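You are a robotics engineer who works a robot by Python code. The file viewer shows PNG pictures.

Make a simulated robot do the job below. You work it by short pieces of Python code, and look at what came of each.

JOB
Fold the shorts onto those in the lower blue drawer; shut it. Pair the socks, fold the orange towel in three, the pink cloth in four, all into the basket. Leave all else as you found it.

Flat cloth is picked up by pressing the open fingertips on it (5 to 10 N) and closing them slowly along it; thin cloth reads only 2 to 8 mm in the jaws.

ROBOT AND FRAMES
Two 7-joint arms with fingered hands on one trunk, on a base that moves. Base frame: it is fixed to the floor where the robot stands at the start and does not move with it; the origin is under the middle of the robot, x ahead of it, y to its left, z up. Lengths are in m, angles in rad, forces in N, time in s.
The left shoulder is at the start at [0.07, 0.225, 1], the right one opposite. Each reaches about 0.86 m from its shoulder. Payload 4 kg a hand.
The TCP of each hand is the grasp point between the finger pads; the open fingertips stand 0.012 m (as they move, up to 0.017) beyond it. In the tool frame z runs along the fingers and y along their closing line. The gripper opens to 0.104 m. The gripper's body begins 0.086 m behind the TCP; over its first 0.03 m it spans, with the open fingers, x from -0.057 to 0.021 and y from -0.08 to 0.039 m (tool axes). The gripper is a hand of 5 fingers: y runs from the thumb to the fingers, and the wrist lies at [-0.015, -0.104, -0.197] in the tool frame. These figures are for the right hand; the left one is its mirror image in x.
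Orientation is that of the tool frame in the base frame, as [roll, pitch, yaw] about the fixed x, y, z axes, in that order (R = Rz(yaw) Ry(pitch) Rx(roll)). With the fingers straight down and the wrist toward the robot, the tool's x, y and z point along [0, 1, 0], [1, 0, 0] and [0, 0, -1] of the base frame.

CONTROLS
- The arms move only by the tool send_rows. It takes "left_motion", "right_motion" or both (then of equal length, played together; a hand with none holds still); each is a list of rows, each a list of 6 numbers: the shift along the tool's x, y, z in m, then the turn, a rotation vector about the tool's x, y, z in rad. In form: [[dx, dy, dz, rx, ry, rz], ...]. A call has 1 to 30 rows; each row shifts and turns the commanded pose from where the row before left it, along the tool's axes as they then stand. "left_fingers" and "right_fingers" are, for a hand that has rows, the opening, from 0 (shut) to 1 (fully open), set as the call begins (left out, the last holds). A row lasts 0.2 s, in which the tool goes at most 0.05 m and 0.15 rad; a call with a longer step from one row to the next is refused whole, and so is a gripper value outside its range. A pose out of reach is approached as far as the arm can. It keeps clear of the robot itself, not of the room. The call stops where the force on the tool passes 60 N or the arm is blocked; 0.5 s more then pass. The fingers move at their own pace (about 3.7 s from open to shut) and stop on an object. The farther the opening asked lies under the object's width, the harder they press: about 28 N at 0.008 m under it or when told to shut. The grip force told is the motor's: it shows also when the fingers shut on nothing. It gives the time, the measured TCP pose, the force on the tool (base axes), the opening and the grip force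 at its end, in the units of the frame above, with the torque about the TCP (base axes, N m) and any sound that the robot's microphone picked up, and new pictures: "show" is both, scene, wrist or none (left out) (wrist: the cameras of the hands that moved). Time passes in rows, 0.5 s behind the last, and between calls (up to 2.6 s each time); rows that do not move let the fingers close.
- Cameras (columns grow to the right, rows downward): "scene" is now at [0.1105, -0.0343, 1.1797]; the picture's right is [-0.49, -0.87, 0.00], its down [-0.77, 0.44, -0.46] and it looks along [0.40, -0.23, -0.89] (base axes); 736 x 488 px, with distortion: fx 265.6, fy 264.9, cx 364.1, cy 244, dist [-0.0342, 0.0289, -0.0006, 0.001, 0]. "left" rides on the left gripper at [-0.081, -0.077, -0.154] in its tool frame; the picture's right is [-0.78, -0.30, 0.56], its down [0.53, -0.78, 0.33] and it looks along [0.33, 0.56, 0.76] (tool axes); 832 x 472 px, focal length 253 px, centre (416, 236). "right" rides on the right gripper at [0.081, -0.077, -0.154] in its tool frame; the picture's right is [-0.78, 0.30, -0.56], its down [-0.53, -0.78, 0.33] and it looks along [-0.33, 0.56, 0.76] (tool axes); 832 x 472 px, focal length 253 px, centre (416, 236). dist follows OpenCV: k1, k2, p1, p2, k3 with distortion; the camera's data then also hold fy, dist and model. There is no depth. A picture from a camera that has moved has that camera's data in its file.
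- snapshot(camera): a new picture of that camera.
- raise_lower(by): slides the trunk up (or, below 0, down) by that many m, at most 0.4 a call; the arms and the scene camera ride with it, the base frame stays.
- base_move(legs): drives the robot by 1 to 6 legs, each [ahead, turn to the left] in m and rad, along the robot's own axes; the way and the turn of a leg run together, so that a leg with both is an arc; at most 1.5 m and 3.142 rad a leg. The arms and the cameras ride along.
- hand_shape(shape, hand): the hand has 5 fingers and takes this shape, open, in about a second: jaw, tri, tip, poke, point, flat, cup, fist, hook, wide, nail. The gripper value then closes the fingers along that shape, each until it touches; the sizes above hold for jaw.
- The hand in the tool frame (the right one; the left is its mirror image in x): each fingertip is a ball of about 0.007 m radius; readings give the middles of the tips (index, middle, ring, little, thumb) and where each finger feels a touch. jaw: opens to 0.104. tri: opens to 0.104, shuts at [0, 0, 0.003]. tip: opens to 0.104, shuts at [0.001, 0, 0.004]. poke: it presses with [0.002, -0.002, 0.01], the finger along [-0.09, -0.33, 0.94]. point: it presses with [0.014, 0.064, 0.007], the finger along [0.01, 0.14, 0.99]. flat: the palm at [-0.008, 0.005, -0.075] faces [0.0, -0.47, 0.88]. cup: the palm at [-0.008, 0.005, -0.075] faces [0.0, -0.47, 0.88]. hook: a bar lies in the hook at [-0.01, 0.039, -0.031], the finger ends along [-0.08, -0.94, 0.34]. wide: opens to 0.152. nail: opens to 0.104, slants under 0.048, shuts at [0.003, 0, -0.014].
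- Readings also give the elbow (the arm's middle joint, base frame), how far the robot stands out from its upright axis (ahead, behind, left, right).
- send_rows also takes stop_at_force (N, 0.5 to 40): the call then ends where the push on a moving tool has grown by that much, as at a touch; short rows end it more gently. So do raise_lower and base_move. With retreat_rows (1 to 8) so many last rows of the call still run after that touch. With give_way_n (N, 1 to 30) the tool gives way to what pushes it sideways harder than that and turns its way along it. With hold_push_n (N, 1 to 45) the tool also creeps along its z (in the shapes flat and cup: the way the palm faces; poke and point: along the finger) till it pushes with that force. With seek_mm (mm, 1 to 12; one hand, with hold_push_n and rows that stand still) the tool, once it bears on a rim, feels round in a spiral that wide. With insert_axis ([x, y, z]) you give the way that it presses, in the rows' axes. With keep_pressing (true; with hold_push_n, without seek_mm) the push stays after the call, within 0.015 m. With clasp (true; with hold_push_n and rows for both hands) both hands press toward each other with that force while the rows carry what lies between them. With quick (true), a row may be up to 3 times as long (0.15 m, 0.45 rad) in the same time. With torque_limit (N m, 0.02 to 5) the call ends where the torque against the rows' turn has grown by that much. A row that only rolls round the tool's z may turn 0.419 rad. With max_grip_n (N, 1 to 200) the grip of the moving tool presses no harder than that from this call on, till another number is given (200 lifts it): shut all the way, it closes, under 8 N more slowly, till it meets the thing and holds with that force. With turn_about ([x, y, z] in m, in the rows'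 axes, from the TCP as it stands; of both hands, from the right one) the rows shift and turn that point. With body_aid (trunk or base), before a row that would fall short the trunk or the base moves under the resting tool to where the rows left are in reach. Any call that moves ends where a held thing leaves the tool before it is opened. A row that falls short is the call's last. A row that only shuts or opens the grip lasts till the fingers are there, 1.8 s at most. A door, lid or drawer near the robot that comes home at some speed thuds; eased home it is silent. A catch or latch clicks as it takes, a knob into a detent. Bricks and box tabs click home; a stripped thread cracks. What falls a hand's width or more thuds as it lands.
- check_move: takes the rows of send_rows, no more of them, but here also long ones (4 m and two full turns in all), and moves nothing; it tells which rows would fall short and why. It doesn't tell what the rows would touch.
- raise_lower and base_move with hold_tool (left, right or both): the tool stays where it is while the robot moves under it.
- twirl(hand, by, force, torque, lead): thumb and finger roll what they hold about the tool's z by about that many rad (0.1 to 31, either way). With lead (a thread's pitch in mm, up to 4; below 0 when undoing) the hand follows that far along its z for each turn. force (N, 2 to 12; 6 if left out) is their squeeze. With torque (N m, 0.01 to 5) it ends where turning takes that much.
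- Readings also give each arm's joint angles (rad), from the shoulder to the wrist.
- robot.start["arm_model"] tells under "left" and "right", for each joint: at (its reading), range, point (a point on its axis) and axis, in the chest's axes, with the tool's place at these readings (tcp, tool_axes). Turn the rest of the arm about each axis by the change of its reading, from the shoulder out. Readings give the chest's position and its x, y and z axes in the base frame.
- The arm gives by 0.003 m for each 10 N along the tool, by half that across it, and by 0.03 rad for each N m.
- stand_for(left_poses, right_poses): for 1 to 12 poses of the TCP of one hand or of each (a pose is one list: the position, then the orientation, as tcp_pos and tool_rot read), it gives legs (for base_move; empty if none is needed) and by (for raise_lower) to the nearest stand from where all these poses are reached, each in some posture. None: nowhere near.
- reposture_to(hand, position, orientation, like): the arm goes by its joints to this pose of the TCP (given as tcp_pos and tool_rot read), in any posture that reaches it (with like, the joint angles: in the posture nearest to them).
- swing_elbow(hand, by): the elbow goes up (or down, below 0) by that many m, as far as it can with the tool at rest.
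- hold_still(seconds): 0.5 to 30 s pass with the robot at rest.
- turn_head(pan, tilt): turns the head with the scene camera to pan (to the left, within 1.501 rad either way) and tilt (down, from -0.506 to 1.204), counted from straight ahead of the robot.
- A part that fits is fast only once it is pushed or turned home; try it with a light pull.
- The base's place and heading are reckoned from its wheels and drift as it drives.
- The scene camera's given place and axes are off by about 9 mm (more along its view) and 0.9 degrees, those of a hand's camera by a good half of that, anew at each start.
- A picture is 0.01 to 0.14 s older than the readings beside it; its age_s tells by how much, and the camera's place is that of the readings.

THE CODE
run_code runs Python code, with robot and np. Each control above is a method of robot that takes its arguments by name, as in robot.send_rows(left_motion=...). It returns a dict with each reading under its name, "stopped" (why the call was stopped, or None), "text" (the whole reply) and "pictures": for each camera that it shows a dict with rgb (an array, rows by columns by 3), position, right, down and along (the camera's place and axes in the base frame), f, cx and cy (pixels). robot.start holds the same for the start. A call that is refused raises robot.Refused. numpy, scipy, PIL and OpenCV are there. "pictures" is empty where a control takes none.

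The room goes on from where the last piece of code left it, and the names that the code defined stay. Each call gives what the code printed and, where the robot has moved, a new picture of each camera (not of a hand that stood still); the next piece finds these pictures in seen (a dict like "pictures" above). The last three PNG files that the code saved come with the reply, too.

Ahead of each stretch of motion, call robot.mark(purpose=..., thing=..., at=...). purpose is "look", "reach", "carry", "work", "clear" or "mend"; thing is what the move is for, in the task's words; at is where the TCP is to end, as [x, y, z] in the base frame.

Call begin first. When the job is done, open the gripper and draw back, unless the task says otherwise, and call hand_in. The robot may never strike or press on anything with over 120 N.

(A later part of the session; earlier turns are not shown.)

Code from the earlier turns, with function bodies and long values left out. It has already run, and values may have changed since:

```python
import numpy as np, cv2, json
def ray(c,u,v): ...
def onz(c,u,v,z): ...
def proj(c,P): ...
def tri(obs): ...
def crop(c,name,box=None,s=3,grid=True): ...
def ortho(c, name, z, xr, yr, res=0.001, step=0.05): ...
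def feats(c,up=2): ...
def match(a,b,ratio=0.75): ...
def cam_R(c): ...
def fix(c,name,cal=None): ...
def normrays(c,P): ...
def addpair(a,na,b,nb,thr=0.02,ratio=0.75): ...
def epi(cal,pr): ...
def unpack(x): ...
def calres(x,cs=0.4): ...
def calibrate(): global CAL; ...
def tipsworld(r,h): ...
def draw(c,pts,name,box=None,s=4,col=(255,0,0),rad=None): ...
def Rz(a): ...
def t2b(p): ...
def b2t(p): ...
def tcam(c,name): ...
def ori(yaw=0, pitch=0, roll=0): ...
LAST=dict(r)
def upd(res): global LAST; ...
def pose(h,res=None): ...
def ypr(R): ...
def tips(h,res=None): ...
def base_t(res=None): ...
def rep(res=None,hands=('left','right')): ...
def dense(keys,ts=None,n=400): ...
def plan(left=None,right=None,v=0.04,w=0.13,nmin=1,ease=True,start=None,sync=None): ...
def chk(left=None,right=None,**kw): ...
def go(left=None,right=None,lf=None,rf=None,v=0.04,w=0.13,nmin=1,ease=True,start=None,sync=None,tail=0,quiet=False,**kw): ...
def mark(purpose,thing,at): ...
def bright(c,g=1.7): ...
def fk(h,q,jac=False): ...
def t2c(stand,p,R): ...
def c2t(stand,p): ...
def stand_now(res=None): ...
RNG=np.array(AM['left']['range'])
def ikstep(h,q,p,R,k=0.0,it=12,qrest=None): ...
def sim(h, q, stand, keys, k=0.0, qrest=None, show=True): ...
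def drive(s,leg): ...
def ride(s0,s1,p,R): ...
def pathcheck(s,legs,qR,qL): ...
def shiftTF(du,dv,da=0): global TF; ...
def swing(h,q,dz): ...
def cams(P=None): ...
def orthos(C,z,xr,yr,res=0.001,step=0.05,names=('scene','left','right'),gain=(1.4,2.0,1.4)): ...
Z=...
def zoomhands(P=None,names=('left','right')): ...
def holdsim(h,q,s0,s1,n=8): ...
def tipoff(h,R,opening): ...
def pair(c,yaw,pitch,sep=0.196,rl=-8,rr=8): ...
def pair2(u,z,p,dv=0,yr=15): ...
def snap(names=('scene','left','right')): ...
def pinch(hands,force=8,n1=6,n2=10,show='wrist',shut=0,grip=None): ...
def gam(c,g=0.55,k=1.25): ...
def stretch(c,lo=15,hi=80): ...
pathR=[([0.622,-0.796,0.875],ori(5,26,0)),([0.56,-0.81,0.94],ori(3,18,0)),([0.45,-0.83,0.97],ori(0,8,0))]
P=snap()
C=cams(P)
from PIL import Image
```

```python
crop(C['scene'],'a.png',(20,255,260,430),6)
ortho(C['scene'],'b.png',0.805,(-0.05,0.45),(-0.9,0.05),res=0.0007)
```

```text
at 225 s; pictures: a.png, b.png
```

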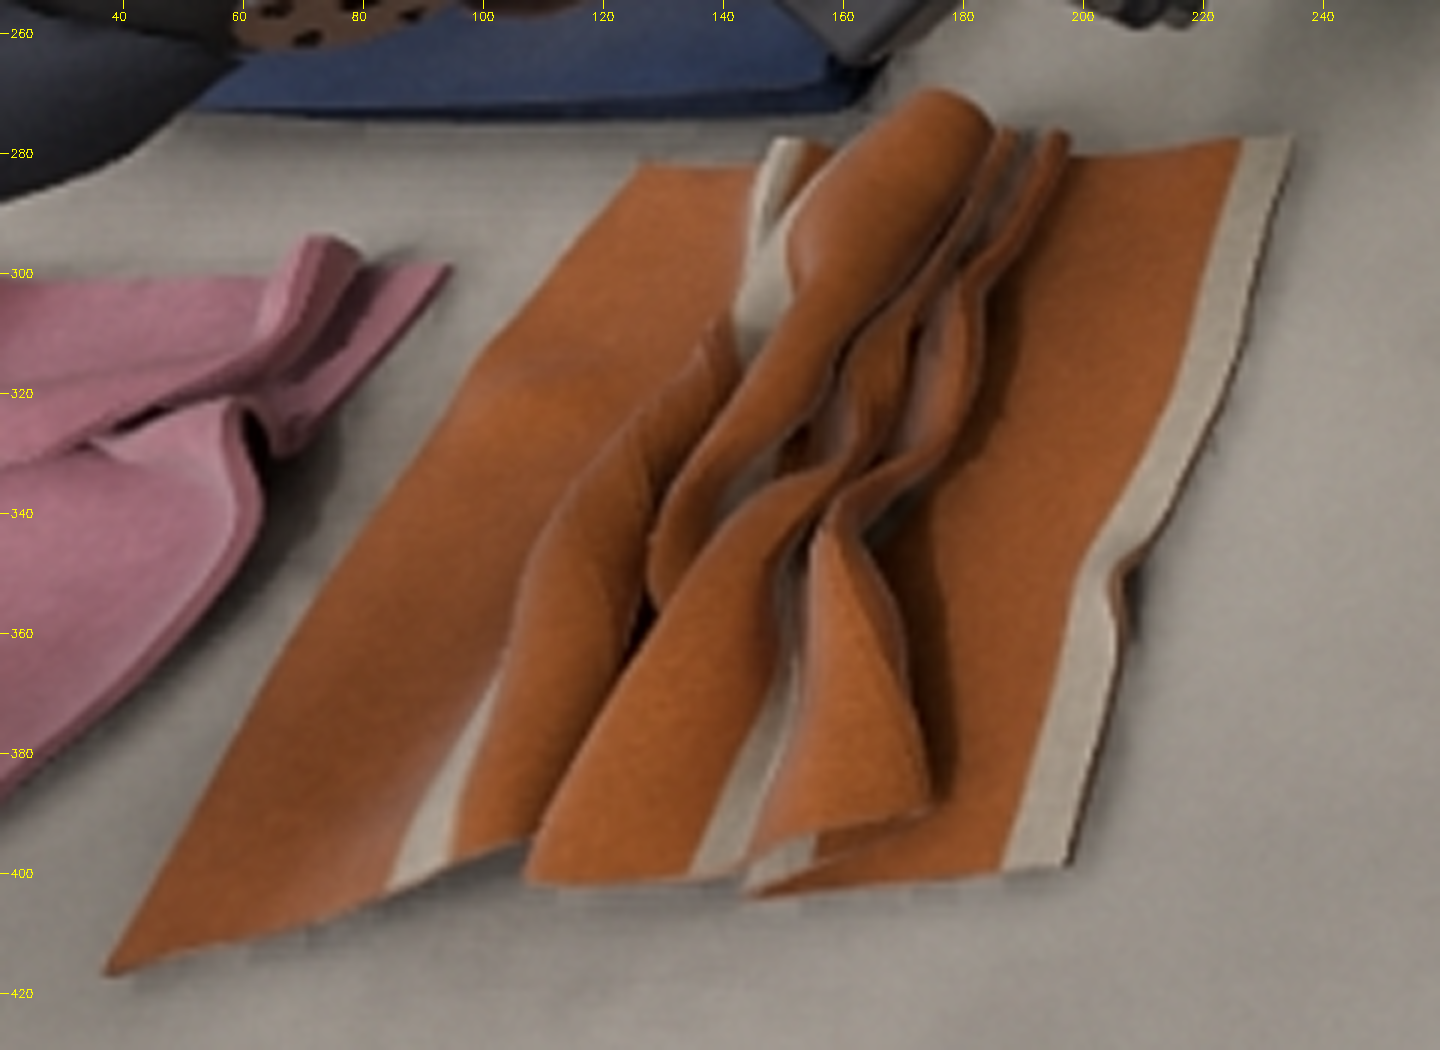

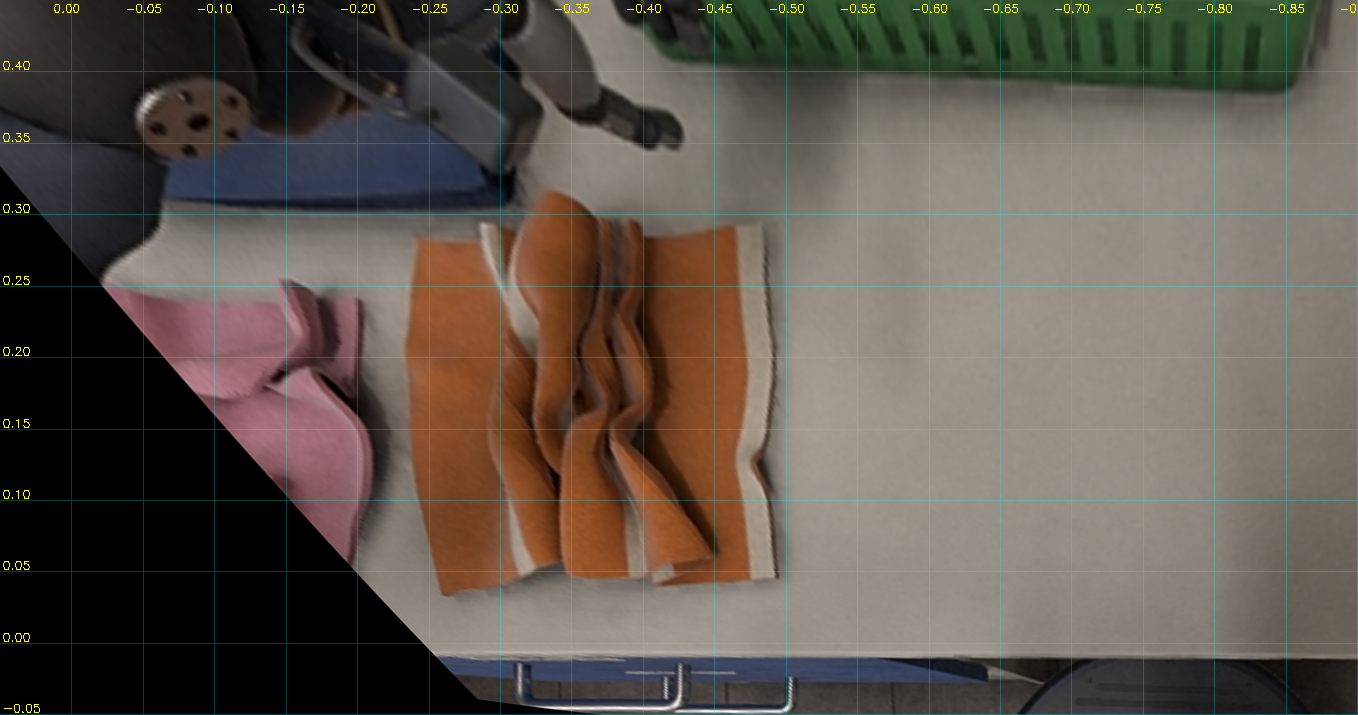

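```python
qL=np.array(LAST['left_joint angles']);qR=np.array(LAST['right_joint angles']);s0=stand_now()
def trial(s1,yl=90,yr=90,v0=-0.455,v1=-0.68,vf=-0.55,pit=2,k=0.0):
    print('stand',np.round(s1,2))
    for h,q,u,y,r in(('left',qL,0.07,yl,-8),('right',qR,0.265,yr,8)):
        st0=ride(s0,s1,*pose(h))
        keys=[st0,(np.array([u,v0,0.88]),ori(y,pit,r)),(np.array([u,v0,0.82]),ori(y,pit,r)),(np.array([u,v1,0.82]),ori(y,pit,r)),(np.array([u,vf,0.82]),ori(y,pit,r)),(np.array([u,vf-0.05,1.13]),ori(y,20,r))]
        o=sim(h,q,s1,keys,k=k)
        Q=np.array([a[0] for a in o]);print('    qmin',np.round(Q.min(0),2),'qmax',np.round(Q.max(0),2))
for s1 in([-0.3,-0.87,np.radians(50),1.132],[-0.25,-0.95,np.radians(60),1.132],[-0.22,-0.98,np.radians(75),1.132],[-0.22,-0.98,np.radians(45),1.132]):
    trial(np.array(s1))
```

```text
stand [-0.3  -0.87  0.87  1.13]
left end q [2.26, -0.26, -1.66, 1.55, 1.46, -1.99, 2.33] elbow [-0.19 -0.55  1.33] max err 0.0 0.0 elbow v [-0.55 -0.39] zmin 0.94
    qmin [ 0.43 -0.33 -1.76  1.55  0.22 -2.    0.63] qmax [ 2.26  1.34 -0.45  2.34  1.46 -0.97  2.58]
right end q [1.16, 0.96, -0.49, 1.67, 1.64, -1.34, -0.1] elbow [ 0.24 -0.99  1.07] max err 0.0 0.0 elbow v [-1.08 -0.79] zmin 0.98
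    qmin [ 0.55  0.32 -1.    1.1   0.54 -1.55 -0.35] qmax [ 1.21  1.15 -0.49  1.74  1.64 -0.97  0.91]
stand [-0.25 -0.95  1.05  1.13]
left end q [0.85, -0.4, -0.83, 1.87, -0.7, -2.01, 0.87] elbow [-0.17 -0.65  0.95] max err 0.069 0.23 elbow v [-0.76 -0.5 ] zmin 0.85
    qmin [ 0.31 -0.4  -1.16  1.48 -0.71 -2.01  0.63] qmax [ 0.96  1.34 -0.45  2.32  0.94 -0.97  1.63]
right end q [1.12, 1.04, -0.48, 1.8, 1.53, -1.29, 0.11] elbow [ 0.3  -1.    1.07] max err 0.0 0.0 elbow v [-1.1  -0.78] zmin 0.98
    qmin [ 0.49  0.32 -1.    1.16  0.54 -1.55 -0.15] qmax [ 1.21  1.25 -0.48  1.88  1.53 -0.83  0.91]
stand [-0.22 -0.98  1.31  1.13]
left end q [1.96, -0.28, -1.4, 1.58, 0.98, -1.99, 1.95] elbow [-0.24 -0.61  1.25] max err 0.047 0.13 elbow v [-0.72 -0.58] zmin 0.89
    qmin [ 0.43 -0.4  -1.42  1.25 -0.27 -2.01  0.63] qmax [ 1.96  1.34 -0.45  2.33  0.98 -0.97  1.96]
right end q [0.6, 1.64, -0.17, 1.98, 1.78, -0.94, 0.19] elbow [ 0.33 -1.05  1.16] max err 0.0 0.0 elbow v [-1.05 -0.7 ] zmin 0.99
    qmin [ 0.17  0.32 -1.    1.42  0.54 -1.55  0.05] qmax [ 1.21  1.75 -0.17  2.06  1.78 -0.3   0.91]
stand [-0.22 -0.98  0.79  1.13]
left end q [2.24, 0.24, -1.72, 1.98, 1.4, -2.0, 2.34] elbow [-0.19 -0.55  1.33] max err 0.0 0.0 elbow v [-0.56 -0.47] zmin 0.9
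    qmin [ 0.43  0.15 -1.84  1.8   0.05 -2.    0.63] qmax [ 2.24  1.34 -0.45  2.32  1.4  -0.97  2.67]
right end q [1.3, 0.52, -0.66, 1.59, 1.34, -1.32, 0.09] elbow [ 0.3  -1.    1.07] max err 0.0 0.0 elbow v [-1.09 -0.86] zmin 0.96
    qmin [ 0.81 -0.   -1.    0.6   0.54 -1.55 -0.39] qmax [ 1.3   0.69 -0.66  1.67  1.34 -0.98  0.91]
at 225 s; pictures: none, as the robot has not moved
```

```python
def manifold(h,q,stand,p,R,n=60,step=0.06):
    pc,Rc=t2c(stand,p,R)
    q,ep,er,pts=ikstep(h,q,pc,Rc,it=60)
    if ep>0.003 or er>0.02: return []
    out=[(q.copy(),c2t(stand,pts[3]))]
    for sg in(1,-1):
        qq=q.copy();nprev=None
        for i in range(n):
            J=fk(h,qq,True)[3];nv=np.linalg.svd(J)[2][-1]
            if nprev is None: nv=nv*sg
            elif nv@nprev<0: nv=-nv
            nprev=nv
            q2=qq+step*nv
            if (q2<RNG[:,0]).any() or (q2>RNG[:,1]).any():break
            qq,ep,er,pts=ikstep(h,q2,pc,Rc,it=4)
            if ep>0.003:break
            out.append((qq.copy(),c2t(stand,pts[3])))
    return out
def best(h,q,stand,p,R):
    m=manifold(h,q,stand,p,R)
    if not m: return None
    mg=[min((a-RNG[:,0]).min(),(RNG[:,1]-a).min()) for a,e in m]
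    i=int(np.argmax(mg));return round(mg[i],2),np.round(m[i][0],2).tolist(),np.round(m[i][1],2).tolist()
seedL=np.array([1.5,0.3,-1.4,1.6,1.0,-1.7,2.0]);seedR=np.array([0.9,0.7,-0.6,1.5,1.3,-1.2,0.1])
for z in(1.132,1.25):
  for s in([-0.3,-0.79,30],[-0.3,-0.79,45],[-0.36,-0.82,40],[-0.27,-0.85,55],[-0.27,-0.85,40]):
    s1=np.array([s[0],s[1],np.radians(s[2]),z]);print(s,z)
    print('   L',best('left',seedL,s1,np.array([0.075,-0.55,0.815]),ori(88,1.5,-5)))
    print('   R',best('right',seedR,s1,np.array([0.265,-0.55,0.815]),ori(90,1.5,5)))
```

```text
[-0.3, -0.79, 30] 1.132
   L (np.float64(0.16), [1.56, 0.07, -1.95, 1.83, 1.16, -1.82, 2.84], [-0.07, -0.39, 1.12])
   R (np.float64(0.97), [1.32, 0.57, -1.56, 1.33, 1.73, -0.79, -0.4], [0.2, -0.95, 1.06])
[-0.3, -0.79, 45] 1.132
   L (np.float64(0.2), [1.52, -0.2, -1.92, 1.61, 1.1, -1.78, 2.64], [-0.12, -0.42, 1.11])
   R (np.float64(0.91), [0.75, 0.85, -0.75, 1.61, 1.34, -1.09, -0.3], [0.19, -0.95, 0.97])
[-0.36, -0.82, 40] 1.132
   L (np.float64(0.27), [1.49, -0.13, -1.88, 1.43, 1.04, -1.74, 2.48], [-0.16, -0.44, 1.1])
   R (np.float64(1.09), [1.23, 0.69, -1.37, 1.17, 1.75, -0.89, -0.55], [0.16, -0.93, 1.05])
[-0.27, -0.85, 55] 1.132
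   L (np.float64(0.23), [1.46, -0.17, -1.86, 1.62, 0.94, -1.77, 2.44], [-0.17, -0.44, 1.09])
   R (np.float64(0.8), [0.5, 0.81, -0.42, 1.72, 1.15, -1.19, -0.19], [0.22, -0.95, 0.94])
[-0.27, -0.85, 40] 1.132
   L (np.float64(0.29), [1.61, 0.06, -2.0, 1.84, 1.11, -1.72, 2.71], [-0.11, -0.42, 1.14])
   R (np.float64(1.05), [1.07, 0.66, -1.18, 1.47, 1.37, -0.94, -0.18], [0.23, -0.96, 1.01])
[-0.3, -0.79, 30] 1.25
   L (np.float64(0.23), [1.23, 0.07, -1.98, 1.62, 0.84, -1.78, 2.77], [-0.09, -0.4, 1.13])
   R (np.float64(0.86), [1.12, 0.46, -1.56, 1.09, 1.78, -0.66, -0.64], [0.18, -0.92, 1.12])
[-0.3, -0.79, 45] 1.25
   L (np.float64(0.22), [1.1, -0.17, -1.88, 1.4, 0.66, -1.78, 2.5], [-0.16, -0.43, 1.1])
   R (np.float64(1.12), [0.62, 0.75, -0.81, 1.39, 1.32, -0.88, -0.5], [0.17, -0.94, 1.05])
[-0.36, -0.82, 40] 1.25
   L (np.float64(0.27), [1.04, -0.13, -1.69, 1.21, 0.53, -1.74, 2.31], [-0.2, -0.47, 1.08])
   R (np.float64(0.87), [1.12, 0.56, -1.51, 0.9, 1.97, -0.71, -0.84], [0.14, -0.9, 1.12])
[-0.27, -0.85, 55] 1.25
   L (np.float64(0.26), [1.02, -0.14, -1.79, 1.41, 0.48, -1.74, 2.27], [-0.2, -0.48, 1.08])
   R (np.float64(1.01), [0.37, 0.69, -0.44, 1.5, 1.09, -0.99, -0.39], [0.18, -0.95, 1.01])
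[-0.27, -0.85, 40] 1.25
   L (np.float64(0.34), [1.28, 0.05, -2.04, 1.63, 0.81, -1.67, 2.67], [-0.12, -0.43, 1.15])
   R (np.float64(0.99), [1.11, 0.59, -1.57, 1.24, 1.6, -0.57, -0.35], [0.23, -0.94, 1.12])
at 225 s; pictures: none, as the robot has not moved
```

```python
leg=[-0.145,0.73]
s1=pathcheck(s0,[leg],qR,qL)
mark('reach','orange towel',[0.17,-0.45,0.82])
res=upd(robot.base_move(legs=[leg]));rep()
P=snap();C=cams(P)
orthos(C,0.805,(-0.05,0.45),(-0.9,0.05),res=0.001)
```

```text
[-0.23 -0.76  0.15] dr 0.31 Relb [ 0.18 -1.02] R [ 0.41 -0.71] L [ 0.19 -0.42] Lelb [-0.2  -0.21]
[-0.27 -0.77  0.33] dr 0.29 Relb [ 0.18 -0.95] R [ 0.36 -0.6 ] L [ 0.09 -0.36] Lelb [-0.33 -0.22]
[-0.3  -0.79  0.52] dr 0.28 Relb [ 0.18 -0.88] R [ 0.29 -0.51] L [-0.02 -0.32] Lelb [-0.47 -0.25]
[-0.33 -0.81  0.7 ] dr 0.29 Relb [ 0.15 -0.81] R [ 0.2  -0.43] L [-0.14 -0.3 ] Lelb [-0.59 -0.31]
t 227.9 stopped None base [-0.33  -0.805  0.708] chest z 1.1321 out [0.7, 0.27, 0.62, 0.39]
  left [-0.1484 -0.2942  0.9303] ypr [22.2 12.   0.1] F [1.2 0.1 1. ] w 0.031 g 0.2 elb [-0.59 -0.32  1.07] q [0.42, 1.35, -0.45, 2.32, 0.94, -0.96, 0.64]
  right [ 0.1938 -0.4226  0.9708] ypr [42.8  7.8 -0.1] F [-1.3 -1.1 -1.4] w 0.0275 g 0.0 elb [ 0.15 -0.8   1.03] q [1.21, 0.32, -1.0, 1.59, 0.55, -1.55, 0.91]
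    stops so far : 1
at 228 s; pictures: scene, right, left, a.png, b.png, c.png
```

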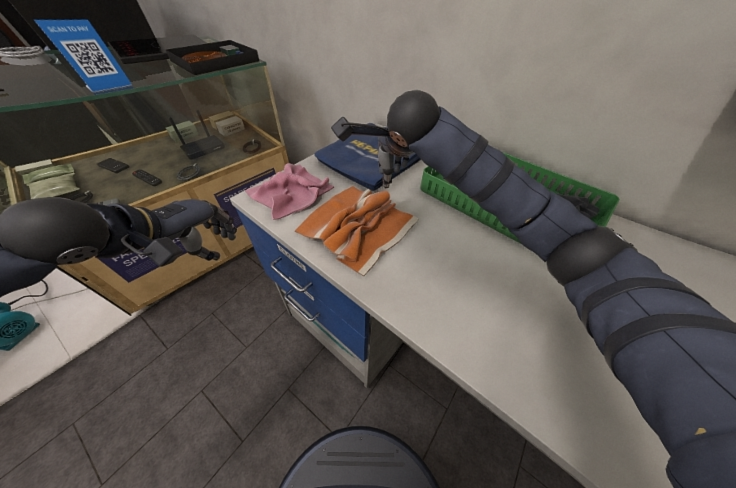

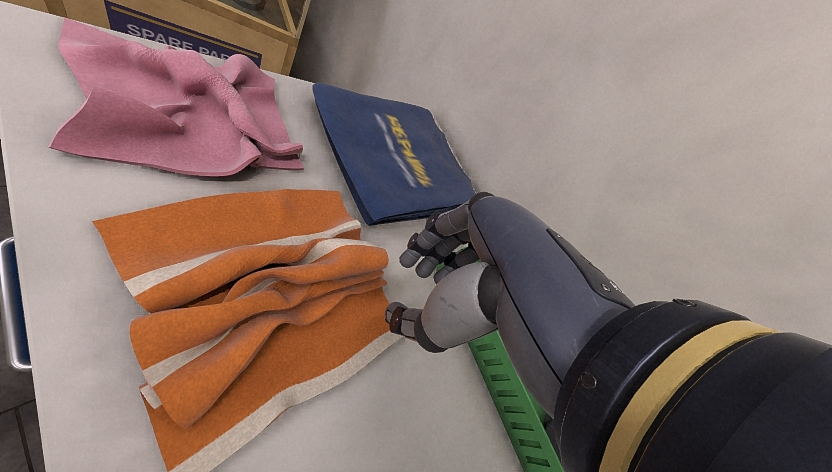

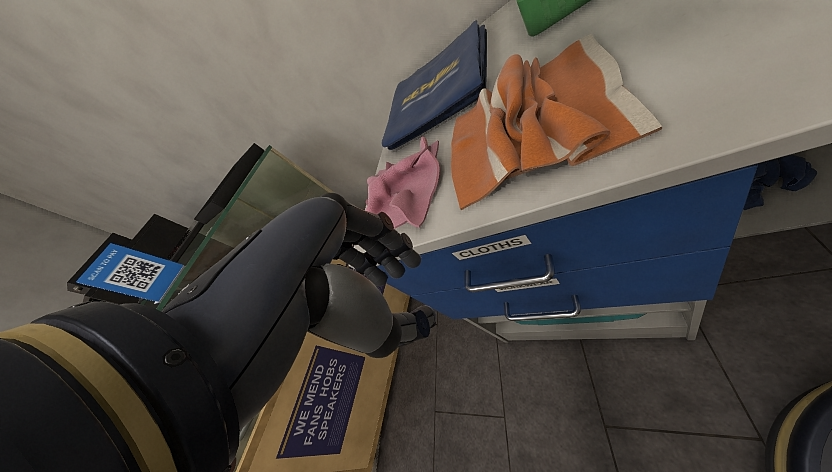

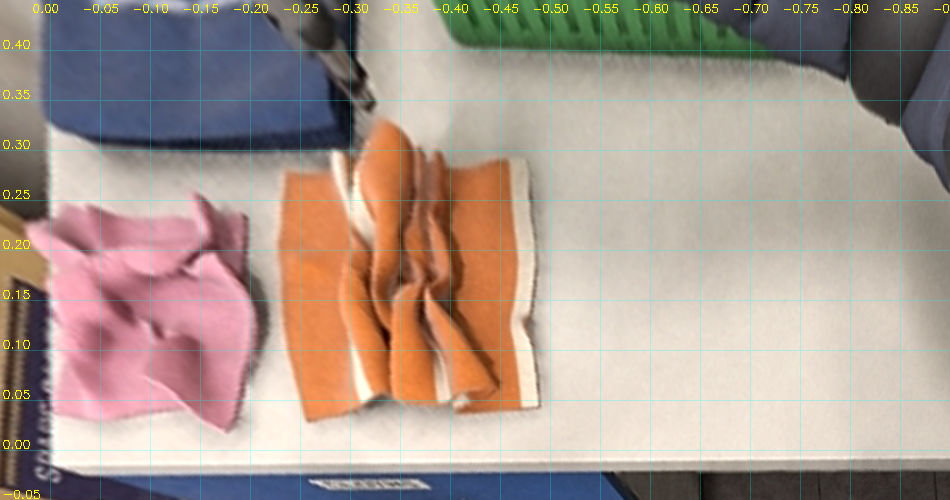

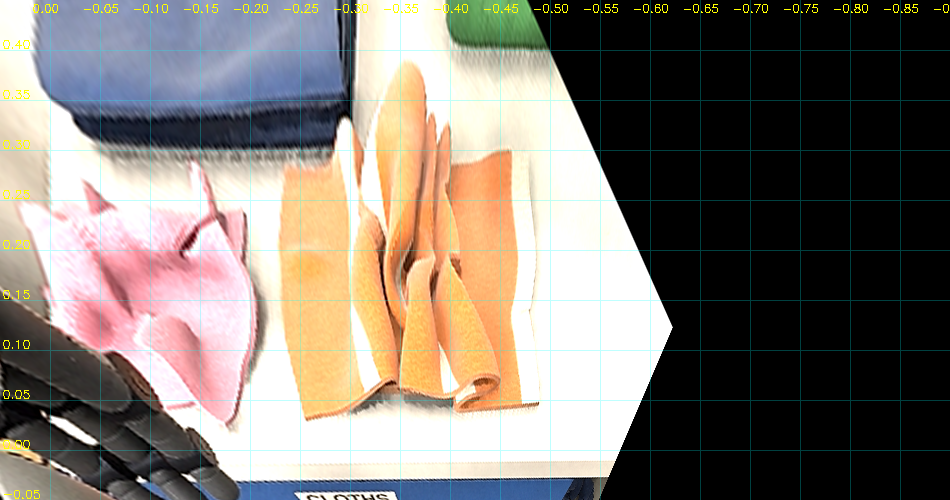

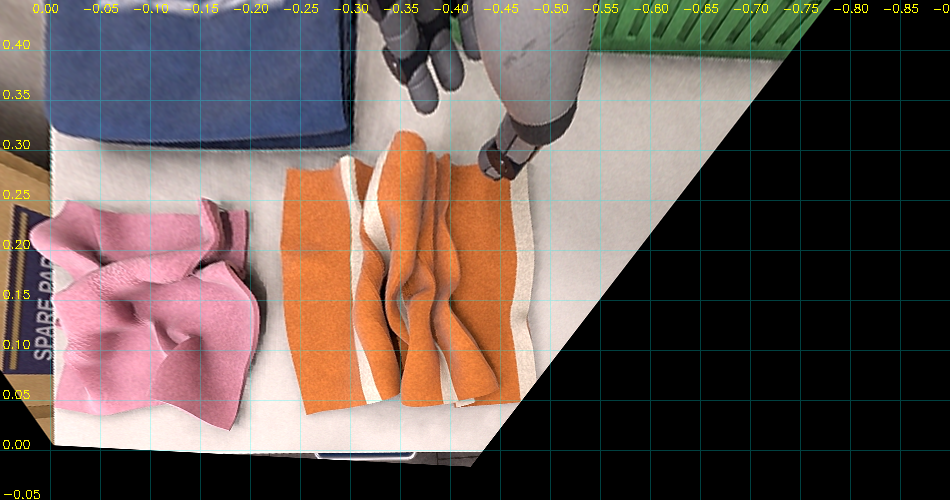

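```python
RL=ori(14,1.5,-6);RR=ori(40,1.5,3)
Lk=[((0.06,-0.275,0.915),ori(16,6,-4)),((0.155,-0.272,0.875),RL),((0.16,-0.272,0.824),RL)]
Rk=[((0.18,-0.44,0.92),ori(41,4,2)),((0.167,-0.449,0.875),RR),((0.165,-0.449,0.824),RR)]
if chk(left=Lk,right=Rk):
    mark('reach','orange towel',[0.165,-0.449,0.82])
    go(left=Lk,right=Rk,lf=0.6,rf=0.5,stop_at_force=None) if False else go(left=Lk,right=Rk,lf=0.6,rf=0.5)
    mark('work','orange towel',[0.17,-0.61,0.818])
    upd(robot.send_rows(left_motion=Z*4,right_motion=Z*4,hold_push_n=5));rep()
    pl,Rl=pose('left');pr,Rr_=pose('right')
    go(left=[(pl,Rl)],right=[(pr+[0.005,-0.16,0],Rr_)],v=0.02,hold_push_n=5)
    P=snap();C=cams(P);orthos(C,0.805,(-0.05,0.45),(-0.9,0.05),res=0.001,gain=(1.3,1.2,1.1))
```

```text
11 rows; every row is in reach
t 230.6 stopped None base [-0.33  -0.805  0.708] chest z 1.1315 out [0.8, 0.27, 0.38, 0.4]
  left [ 0.1607 -0.2719  0.8236] ypr [13.8  1.7 -6. ] F [ 1.2 -1.1 -0.4] w 0.0605 g 0.0 elb [-0.25 -0.35  0.98] q [1.05, 0.26, -0.82, 0.98, 0.92, -1.04, 0.02]
  right [ 0.166  -0.4491  0.8236] ypr [39.9  1.5  2.8] F [ 1.6  0.3 -0.1] w 0.0503 g 0.1 elb [ 0.13 -0.84  0.96] q [0.95, 0.37, -1.08, 1.62, 0.44, -1.41, 1.04]
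    left joints allow a turn about the tool's z of : [0.698, -1.571]
    right joints allow a turn about the tool's z of : [2.094, -2.269]
    stops so far : 1
t 231.8 stopped None base [-0.329 -0.805  0.708] chest z 1.1315 out [0.8, 0.27, 0.37, 0.4]
  left [ 0.1609 -0.2723  0.8168] ypr [13.8  1.8 -6. ] F [ 1.8 -1.1  1.3] w 0.0605 g 0.0 elb [-0.25 -0.35  0.98] q [1.04, 0.26, -0.82, 0.97, 0.91, -1.03, 0.01]
  right [ 0.1652 -0.4485  0.8155] ypr [39.9  1.5  2.8] F [ 0.8 -0.3  0.9] w 0.0505 g 0.1 elb [ 0.13 -0.84  0.95] q [0.94, 0.36, -1.08, 1.61, 0.43, -1.4, 1.04]
    left_mean force : [0.88, -1.2, 0.73]
    right_mean force : [0.43, -0.6, -0.33]
    left joints allow a turn about the tool's z of : [0.698, -1.571]
    right joints allow a turn about the tool's z of : [1.92, -2.269]
    stops so far : 1
t 234.3 stopped None base [-0.329 -0.805  0.708] chest z 1.1314 out [0.8, 0.27, 0.37, 0.53]
  left [ 0.1609 -0.273   0.815 ] ypr [13.8  1.8 -5.9] F [ 0.5 -1.5  4.5] w 0.062 g 0.0 elb [-0.25 -0.35  0.98] q [1.04, 0.25, -0.82, 0.97, 0.91, -1.02, 0.01]
  right [ 0.1701 -0.6065  0.8147] ypr [40.   1.6  3.1] F [-1.3  1.4  5.5] w 0.052 g 0.2 elb [ 0.14 -1.    0.96] q [0.72, 0.82, -0.97, 2.09, 0.49, -1.37, 1.08]
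    left joints allow a turn about the tool's z of : [0.524, -1.571]
    right joints allow a turn about the tool's z of : [1.92, -3.84]
    stops so far : 1
at 234 s; pictures: scene, right, left, a.png, b.png, c.png
```

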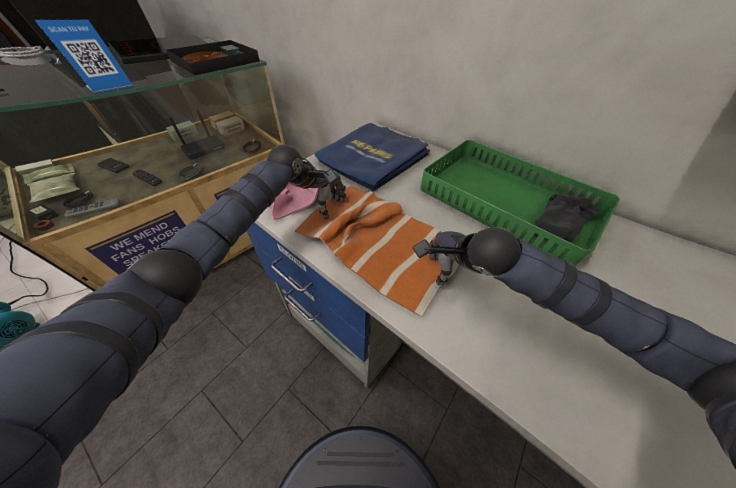

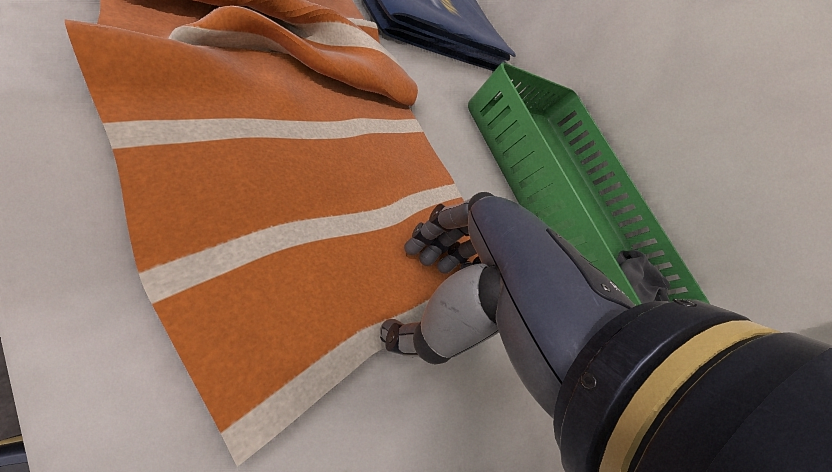

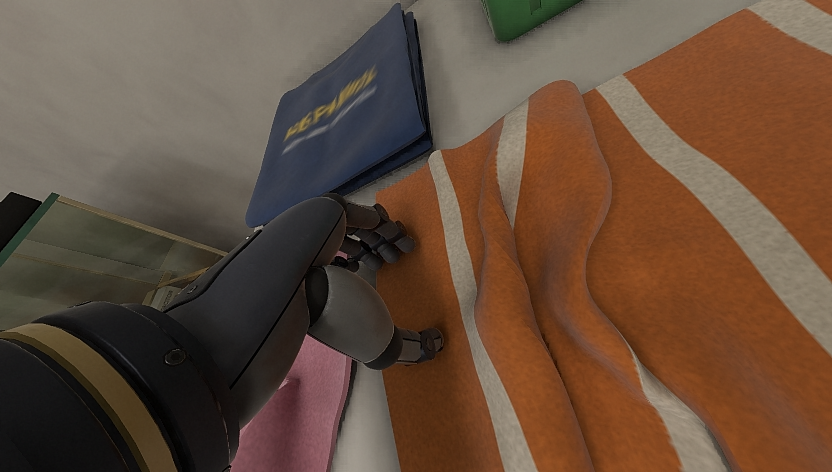

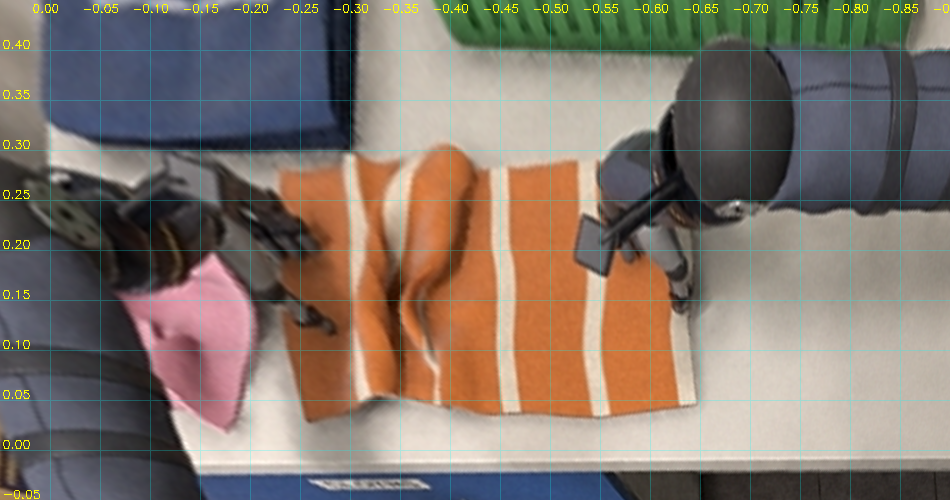

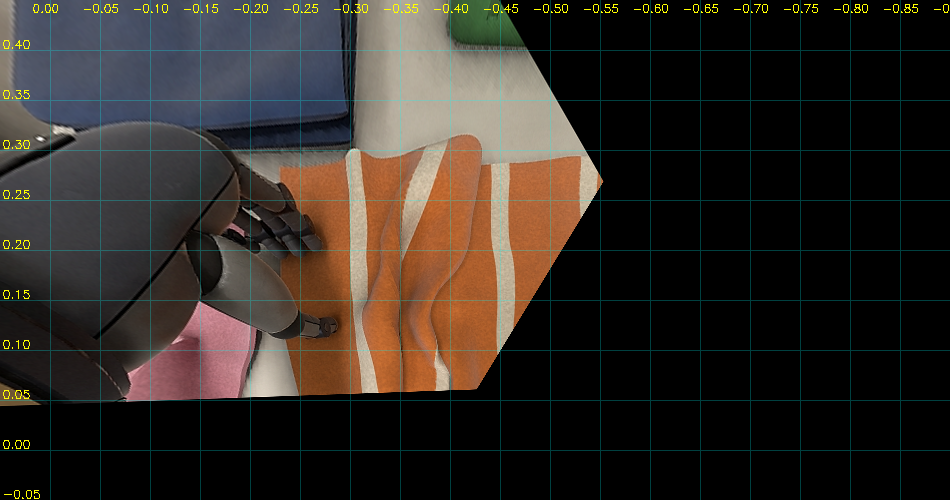

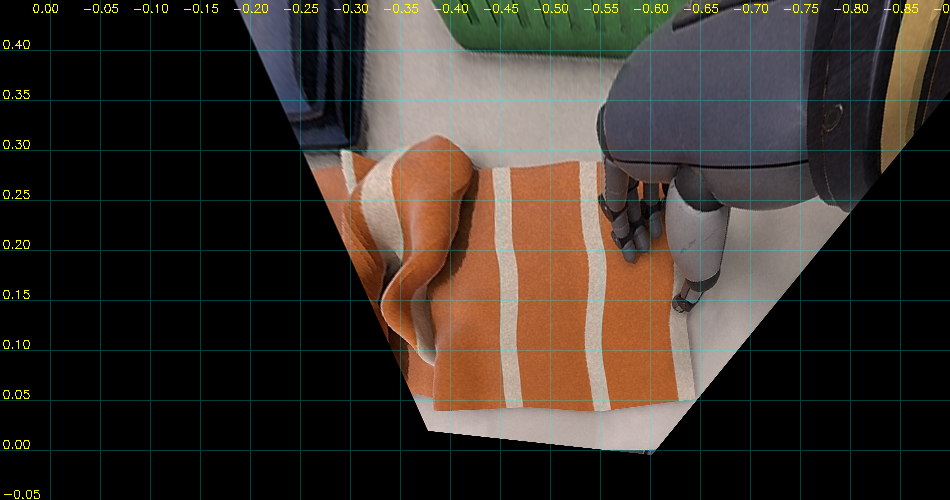

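```python
pl,Rl=pose('left');pr,Rr_=pose('right')
mark('work','orange towel',[0.175,-0.73,0.815])
go(left=[(pl,Rl)],right=[(pr+[0.004,-0.12,0],ori(50,1.5,3))],v=0.02,hold_push_n=5)
P=snap();C=cams(P);orthos(C,0.805,(-0.05,0.45),(-0.9,0.05),res=0.001,gain=(1.3,1.2,1.1),names=('scene',))
```

```text
t 236.5 stopped None base [-0.329 -0.805  0.708] chest z 1.1315 out [0.79, 0.27, 0.37, 0.61]
  left [ 0.1613 -0.273   0.8144] ypr [13.8  1.9 -6. ] F [ 0.4 -0.1  4.4] w 0.0405 g 1.2 elb [-0.25 -0.35  0.98] q [1.04, 0.25, -0.82, 0.97, 0.91, -1.02, 0.01]
  right [ 0.1734 -0.7263  0.8149] ypr [49.8  1.3  3.3] F [0.8 1.8 8.1] w 0.0515 g 0.2 elb [ 0.12 -1.13  1.05] q [0.52, 1.31, -0.89, 2.28, 0.68, -0.96, 0.95]
    left joints allow a turn about the tool's z of : [0.524, -1.571]
    right joints allow a turn about the tool's z of : [1.92, -3.84]
    stops so far : 1
at 237 s; pictures: scene, right, left, a.png
```

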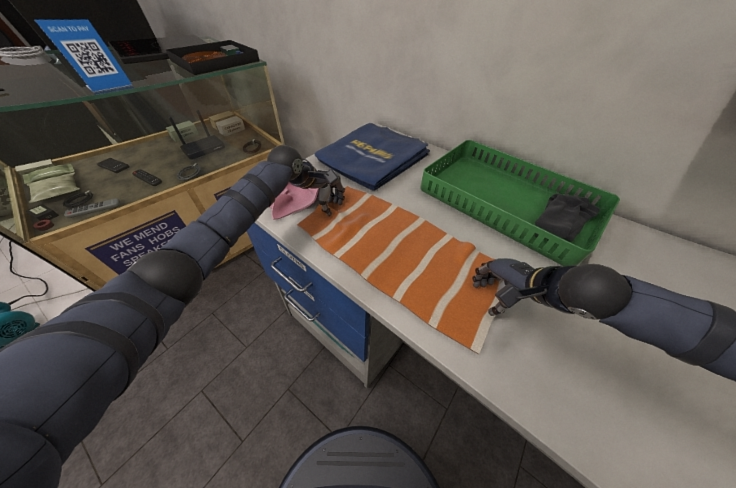

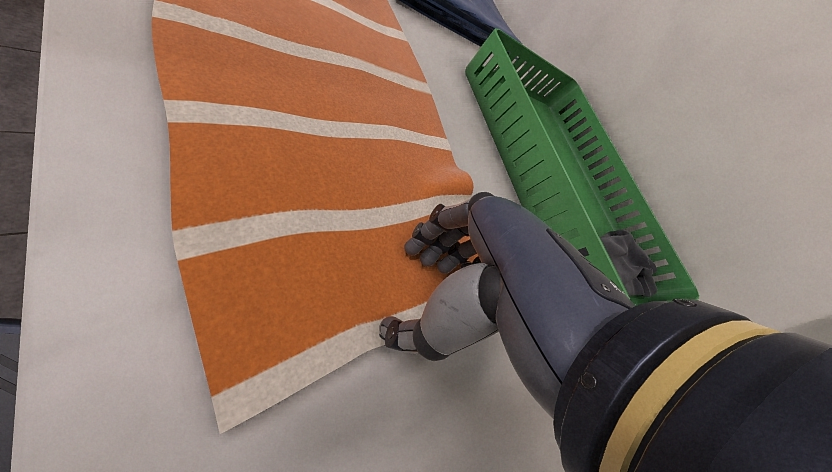

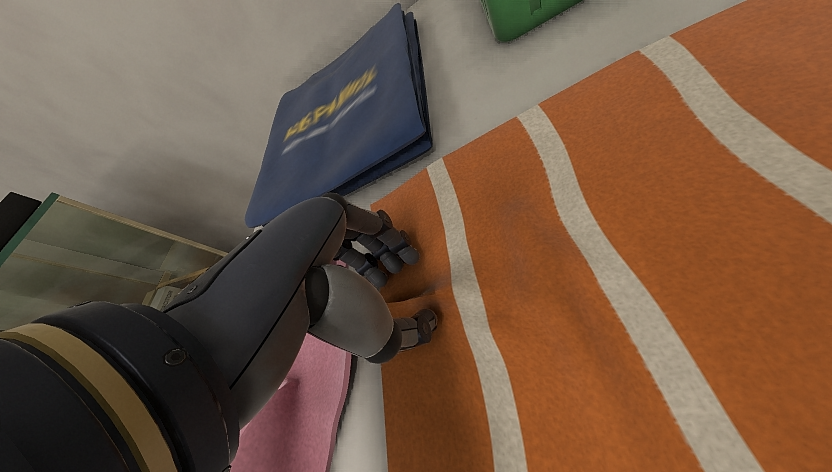

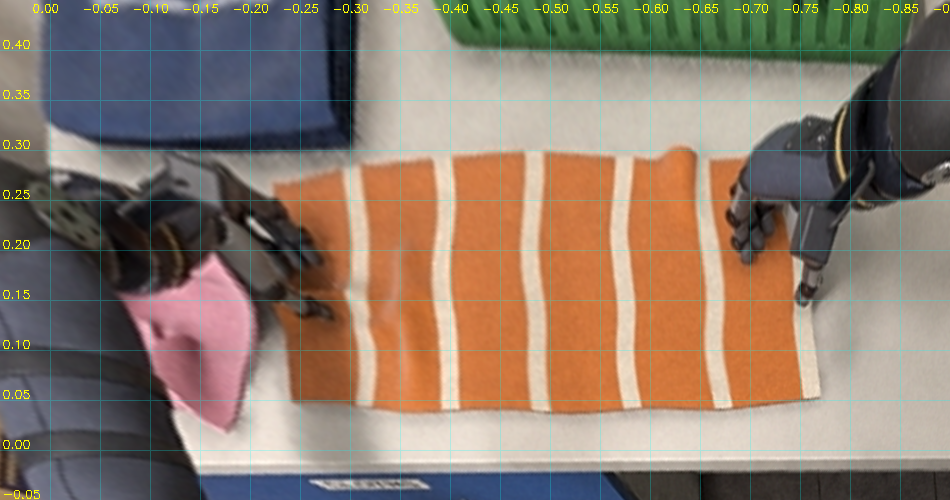

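```python
ortho(C['right'],'a.png',0.804,(0.0,0.35),(-0.8,-0.4),res=0.0005)
ortho(C['scene'],'b.png',0.804,(0.0,0.35),(-0.8,-0.2),res=0.0005)
s1=stand_now();qL=np.array(LAST['left_joint angles']);qR=np.array(LAST['right_joint angles'])
for y in(88,80):
    print(y,best('left',seedL,s1,np.array([0.072,-0.597,0.815]),ori(y,1.5,-7)))
print(best('right',seedR,s1,np.array([0.268,-0.592,0.815]),ori(91,1.5,7)))
pl,Rl=pose('left');pr,Rr_=pose('right')
Lk=[(pl+[0,-0.003,0.035],Rl),((0.10,-0.42,0.90),ori(45,4,-7)),((0.073,-0.59,0.875),ori(84,1.5,-7)),((0.072,-0.597,0.826),ori(86,1.5,-7))]
Rk=[(pr+[0.002,0,0.035],Rr_),((0.25,-0.67,0.89),ori(72,2,6)),((0.268,-0.597,0.87),ori(91,1.5,8)),((0.268,-0.592,0.826),ori(92,1.5,8))]
chk(left=Lk,right=Rk)
o=sim('left',qL,s1,[pose('left')]+[(np.array(a,float),b) for a,b in Lk])
```

```text
88 (np.float64(0.18), [1.49, -0.22, -1.89, 1.56, 1.08, -1.82, 2.68], [-0.12, -0.45, 1.1])
80 (np.float64(0.22), [1.5, -0.18, -1.9, 1.63, 1.02, -1.77, 2.6], [-0.13, -0.44, 1.1])
(np.float64(1.09), [1.11, 0.89, -1.25, 1.42, 1.71, -0.92, -0.49], [0.18, -0.98, 1.04])
14 rows; every row is in reach
left end q [1.38, -0.17, -1.76, 1.59, 0.92, -1.94, 2.57] elbow [-0.13 -0.44  1.07] max err 0.0 0.0 elbow v [-0.44 -0.34] zmin 0.94
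at 237 s; pictures: scene, a.png, b.png
```

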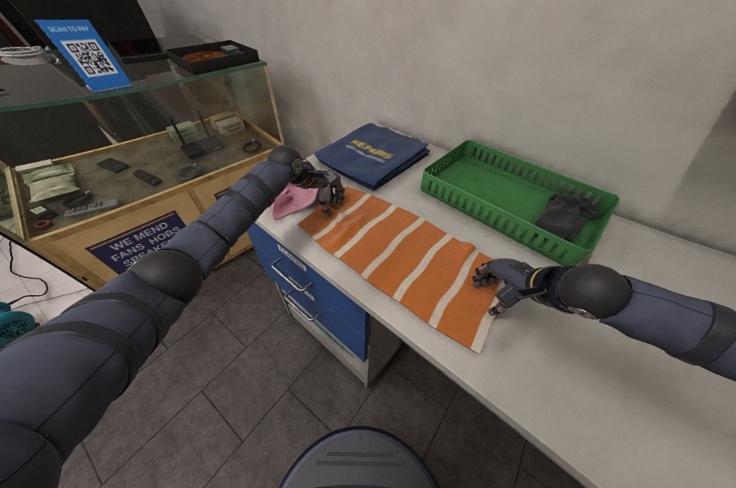

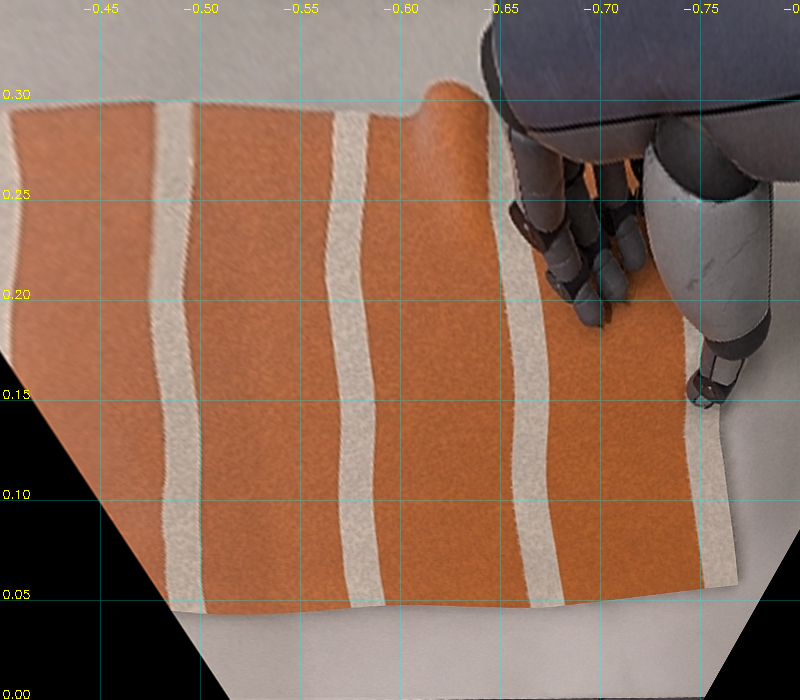

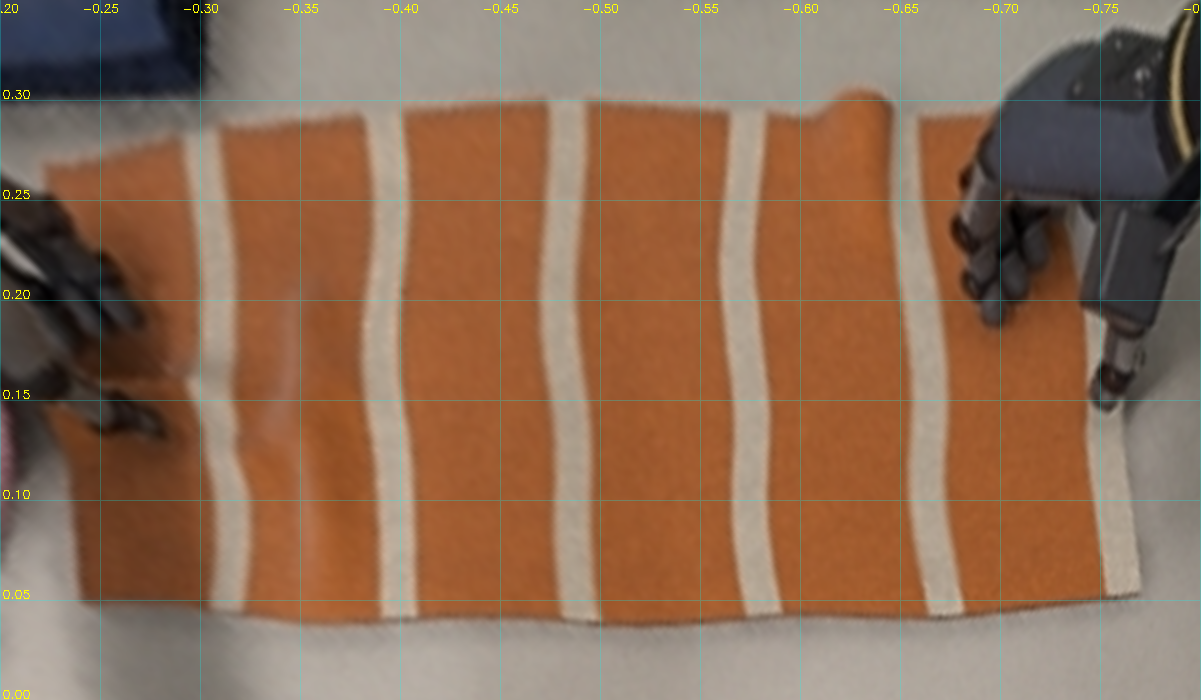

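```python
Rk[-2]=((0.268,-0.595,0.87),ori(91,1.5,8));Rk[-1]=((0.268,-0.590,0.826),ori(92,1.5,8))
mark('reach','orange towel',[0.17,-0.594,0.82])
go(left=Lk,right=Rk,lf=0.52,rf=0.52)
P=snap();C=cams(P)
ortho(C['right'],'a.png',0.804,(0.0,0.35),(-0.8,-0.4),res=0.0005)
ortho(C['left'],'b.png',0.804,(0.0,0.35),(-0.8,-0.4),res=0.0005)
print(np.round(tips('left'),3),np.round(tips('right'),3))
```

```text
t 239.9 stopped None base [-0.329 -0.805  0.708] chest z 1.1318 out [0.67, 0.27, 0.31, 0.52]
  left [ 0.0731 -0.5977  0.8243] ypr [86.1  1.4 -6.5] F [ 1.3 -1.4  1.1] w 0.0522 g 0.0 elb [-0.14 -0.44  1.06] q [1.34, -0.17, -1.73, 1.57, 0.88, -1.96, 2.54]
  right [ 0.2692 -0.5915  0.8217] ypr [92.1  1.3  7.7] F [ 0.1 -1.  -0.6] w 0.0542 g 0.0 elb [ 0.17 -0.97  0.99] q [0.92, 0.78, -0.88, 1.39, 1.53, -1.13, -0.51]
    left joints allow a turn about the tool's z of : [3.665, -0.524]
    right joints allow a turn about the tool's z of : [3.491, -1.222]
    stops so far : 1
[[ 0.082 -0.564  0.823]
 [ 0.065 -0.563  0.82 ]
 [ 0.049 -0.562  0.822]
 [ 0.032 -0.559  0.833]
 [ 0.071 -0.633  0.82 ]] [[ 0.261 -0.558  0.819]
 [ 0.278 -0.557  0.817]
 [ 0.295 -0.557  0.819]
 [ 0.311 -0.554  0.828]
 [ 0.27  -0.627  0.818]]
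at 240 s; pictures: scene, right, left, a.png, b.png
```

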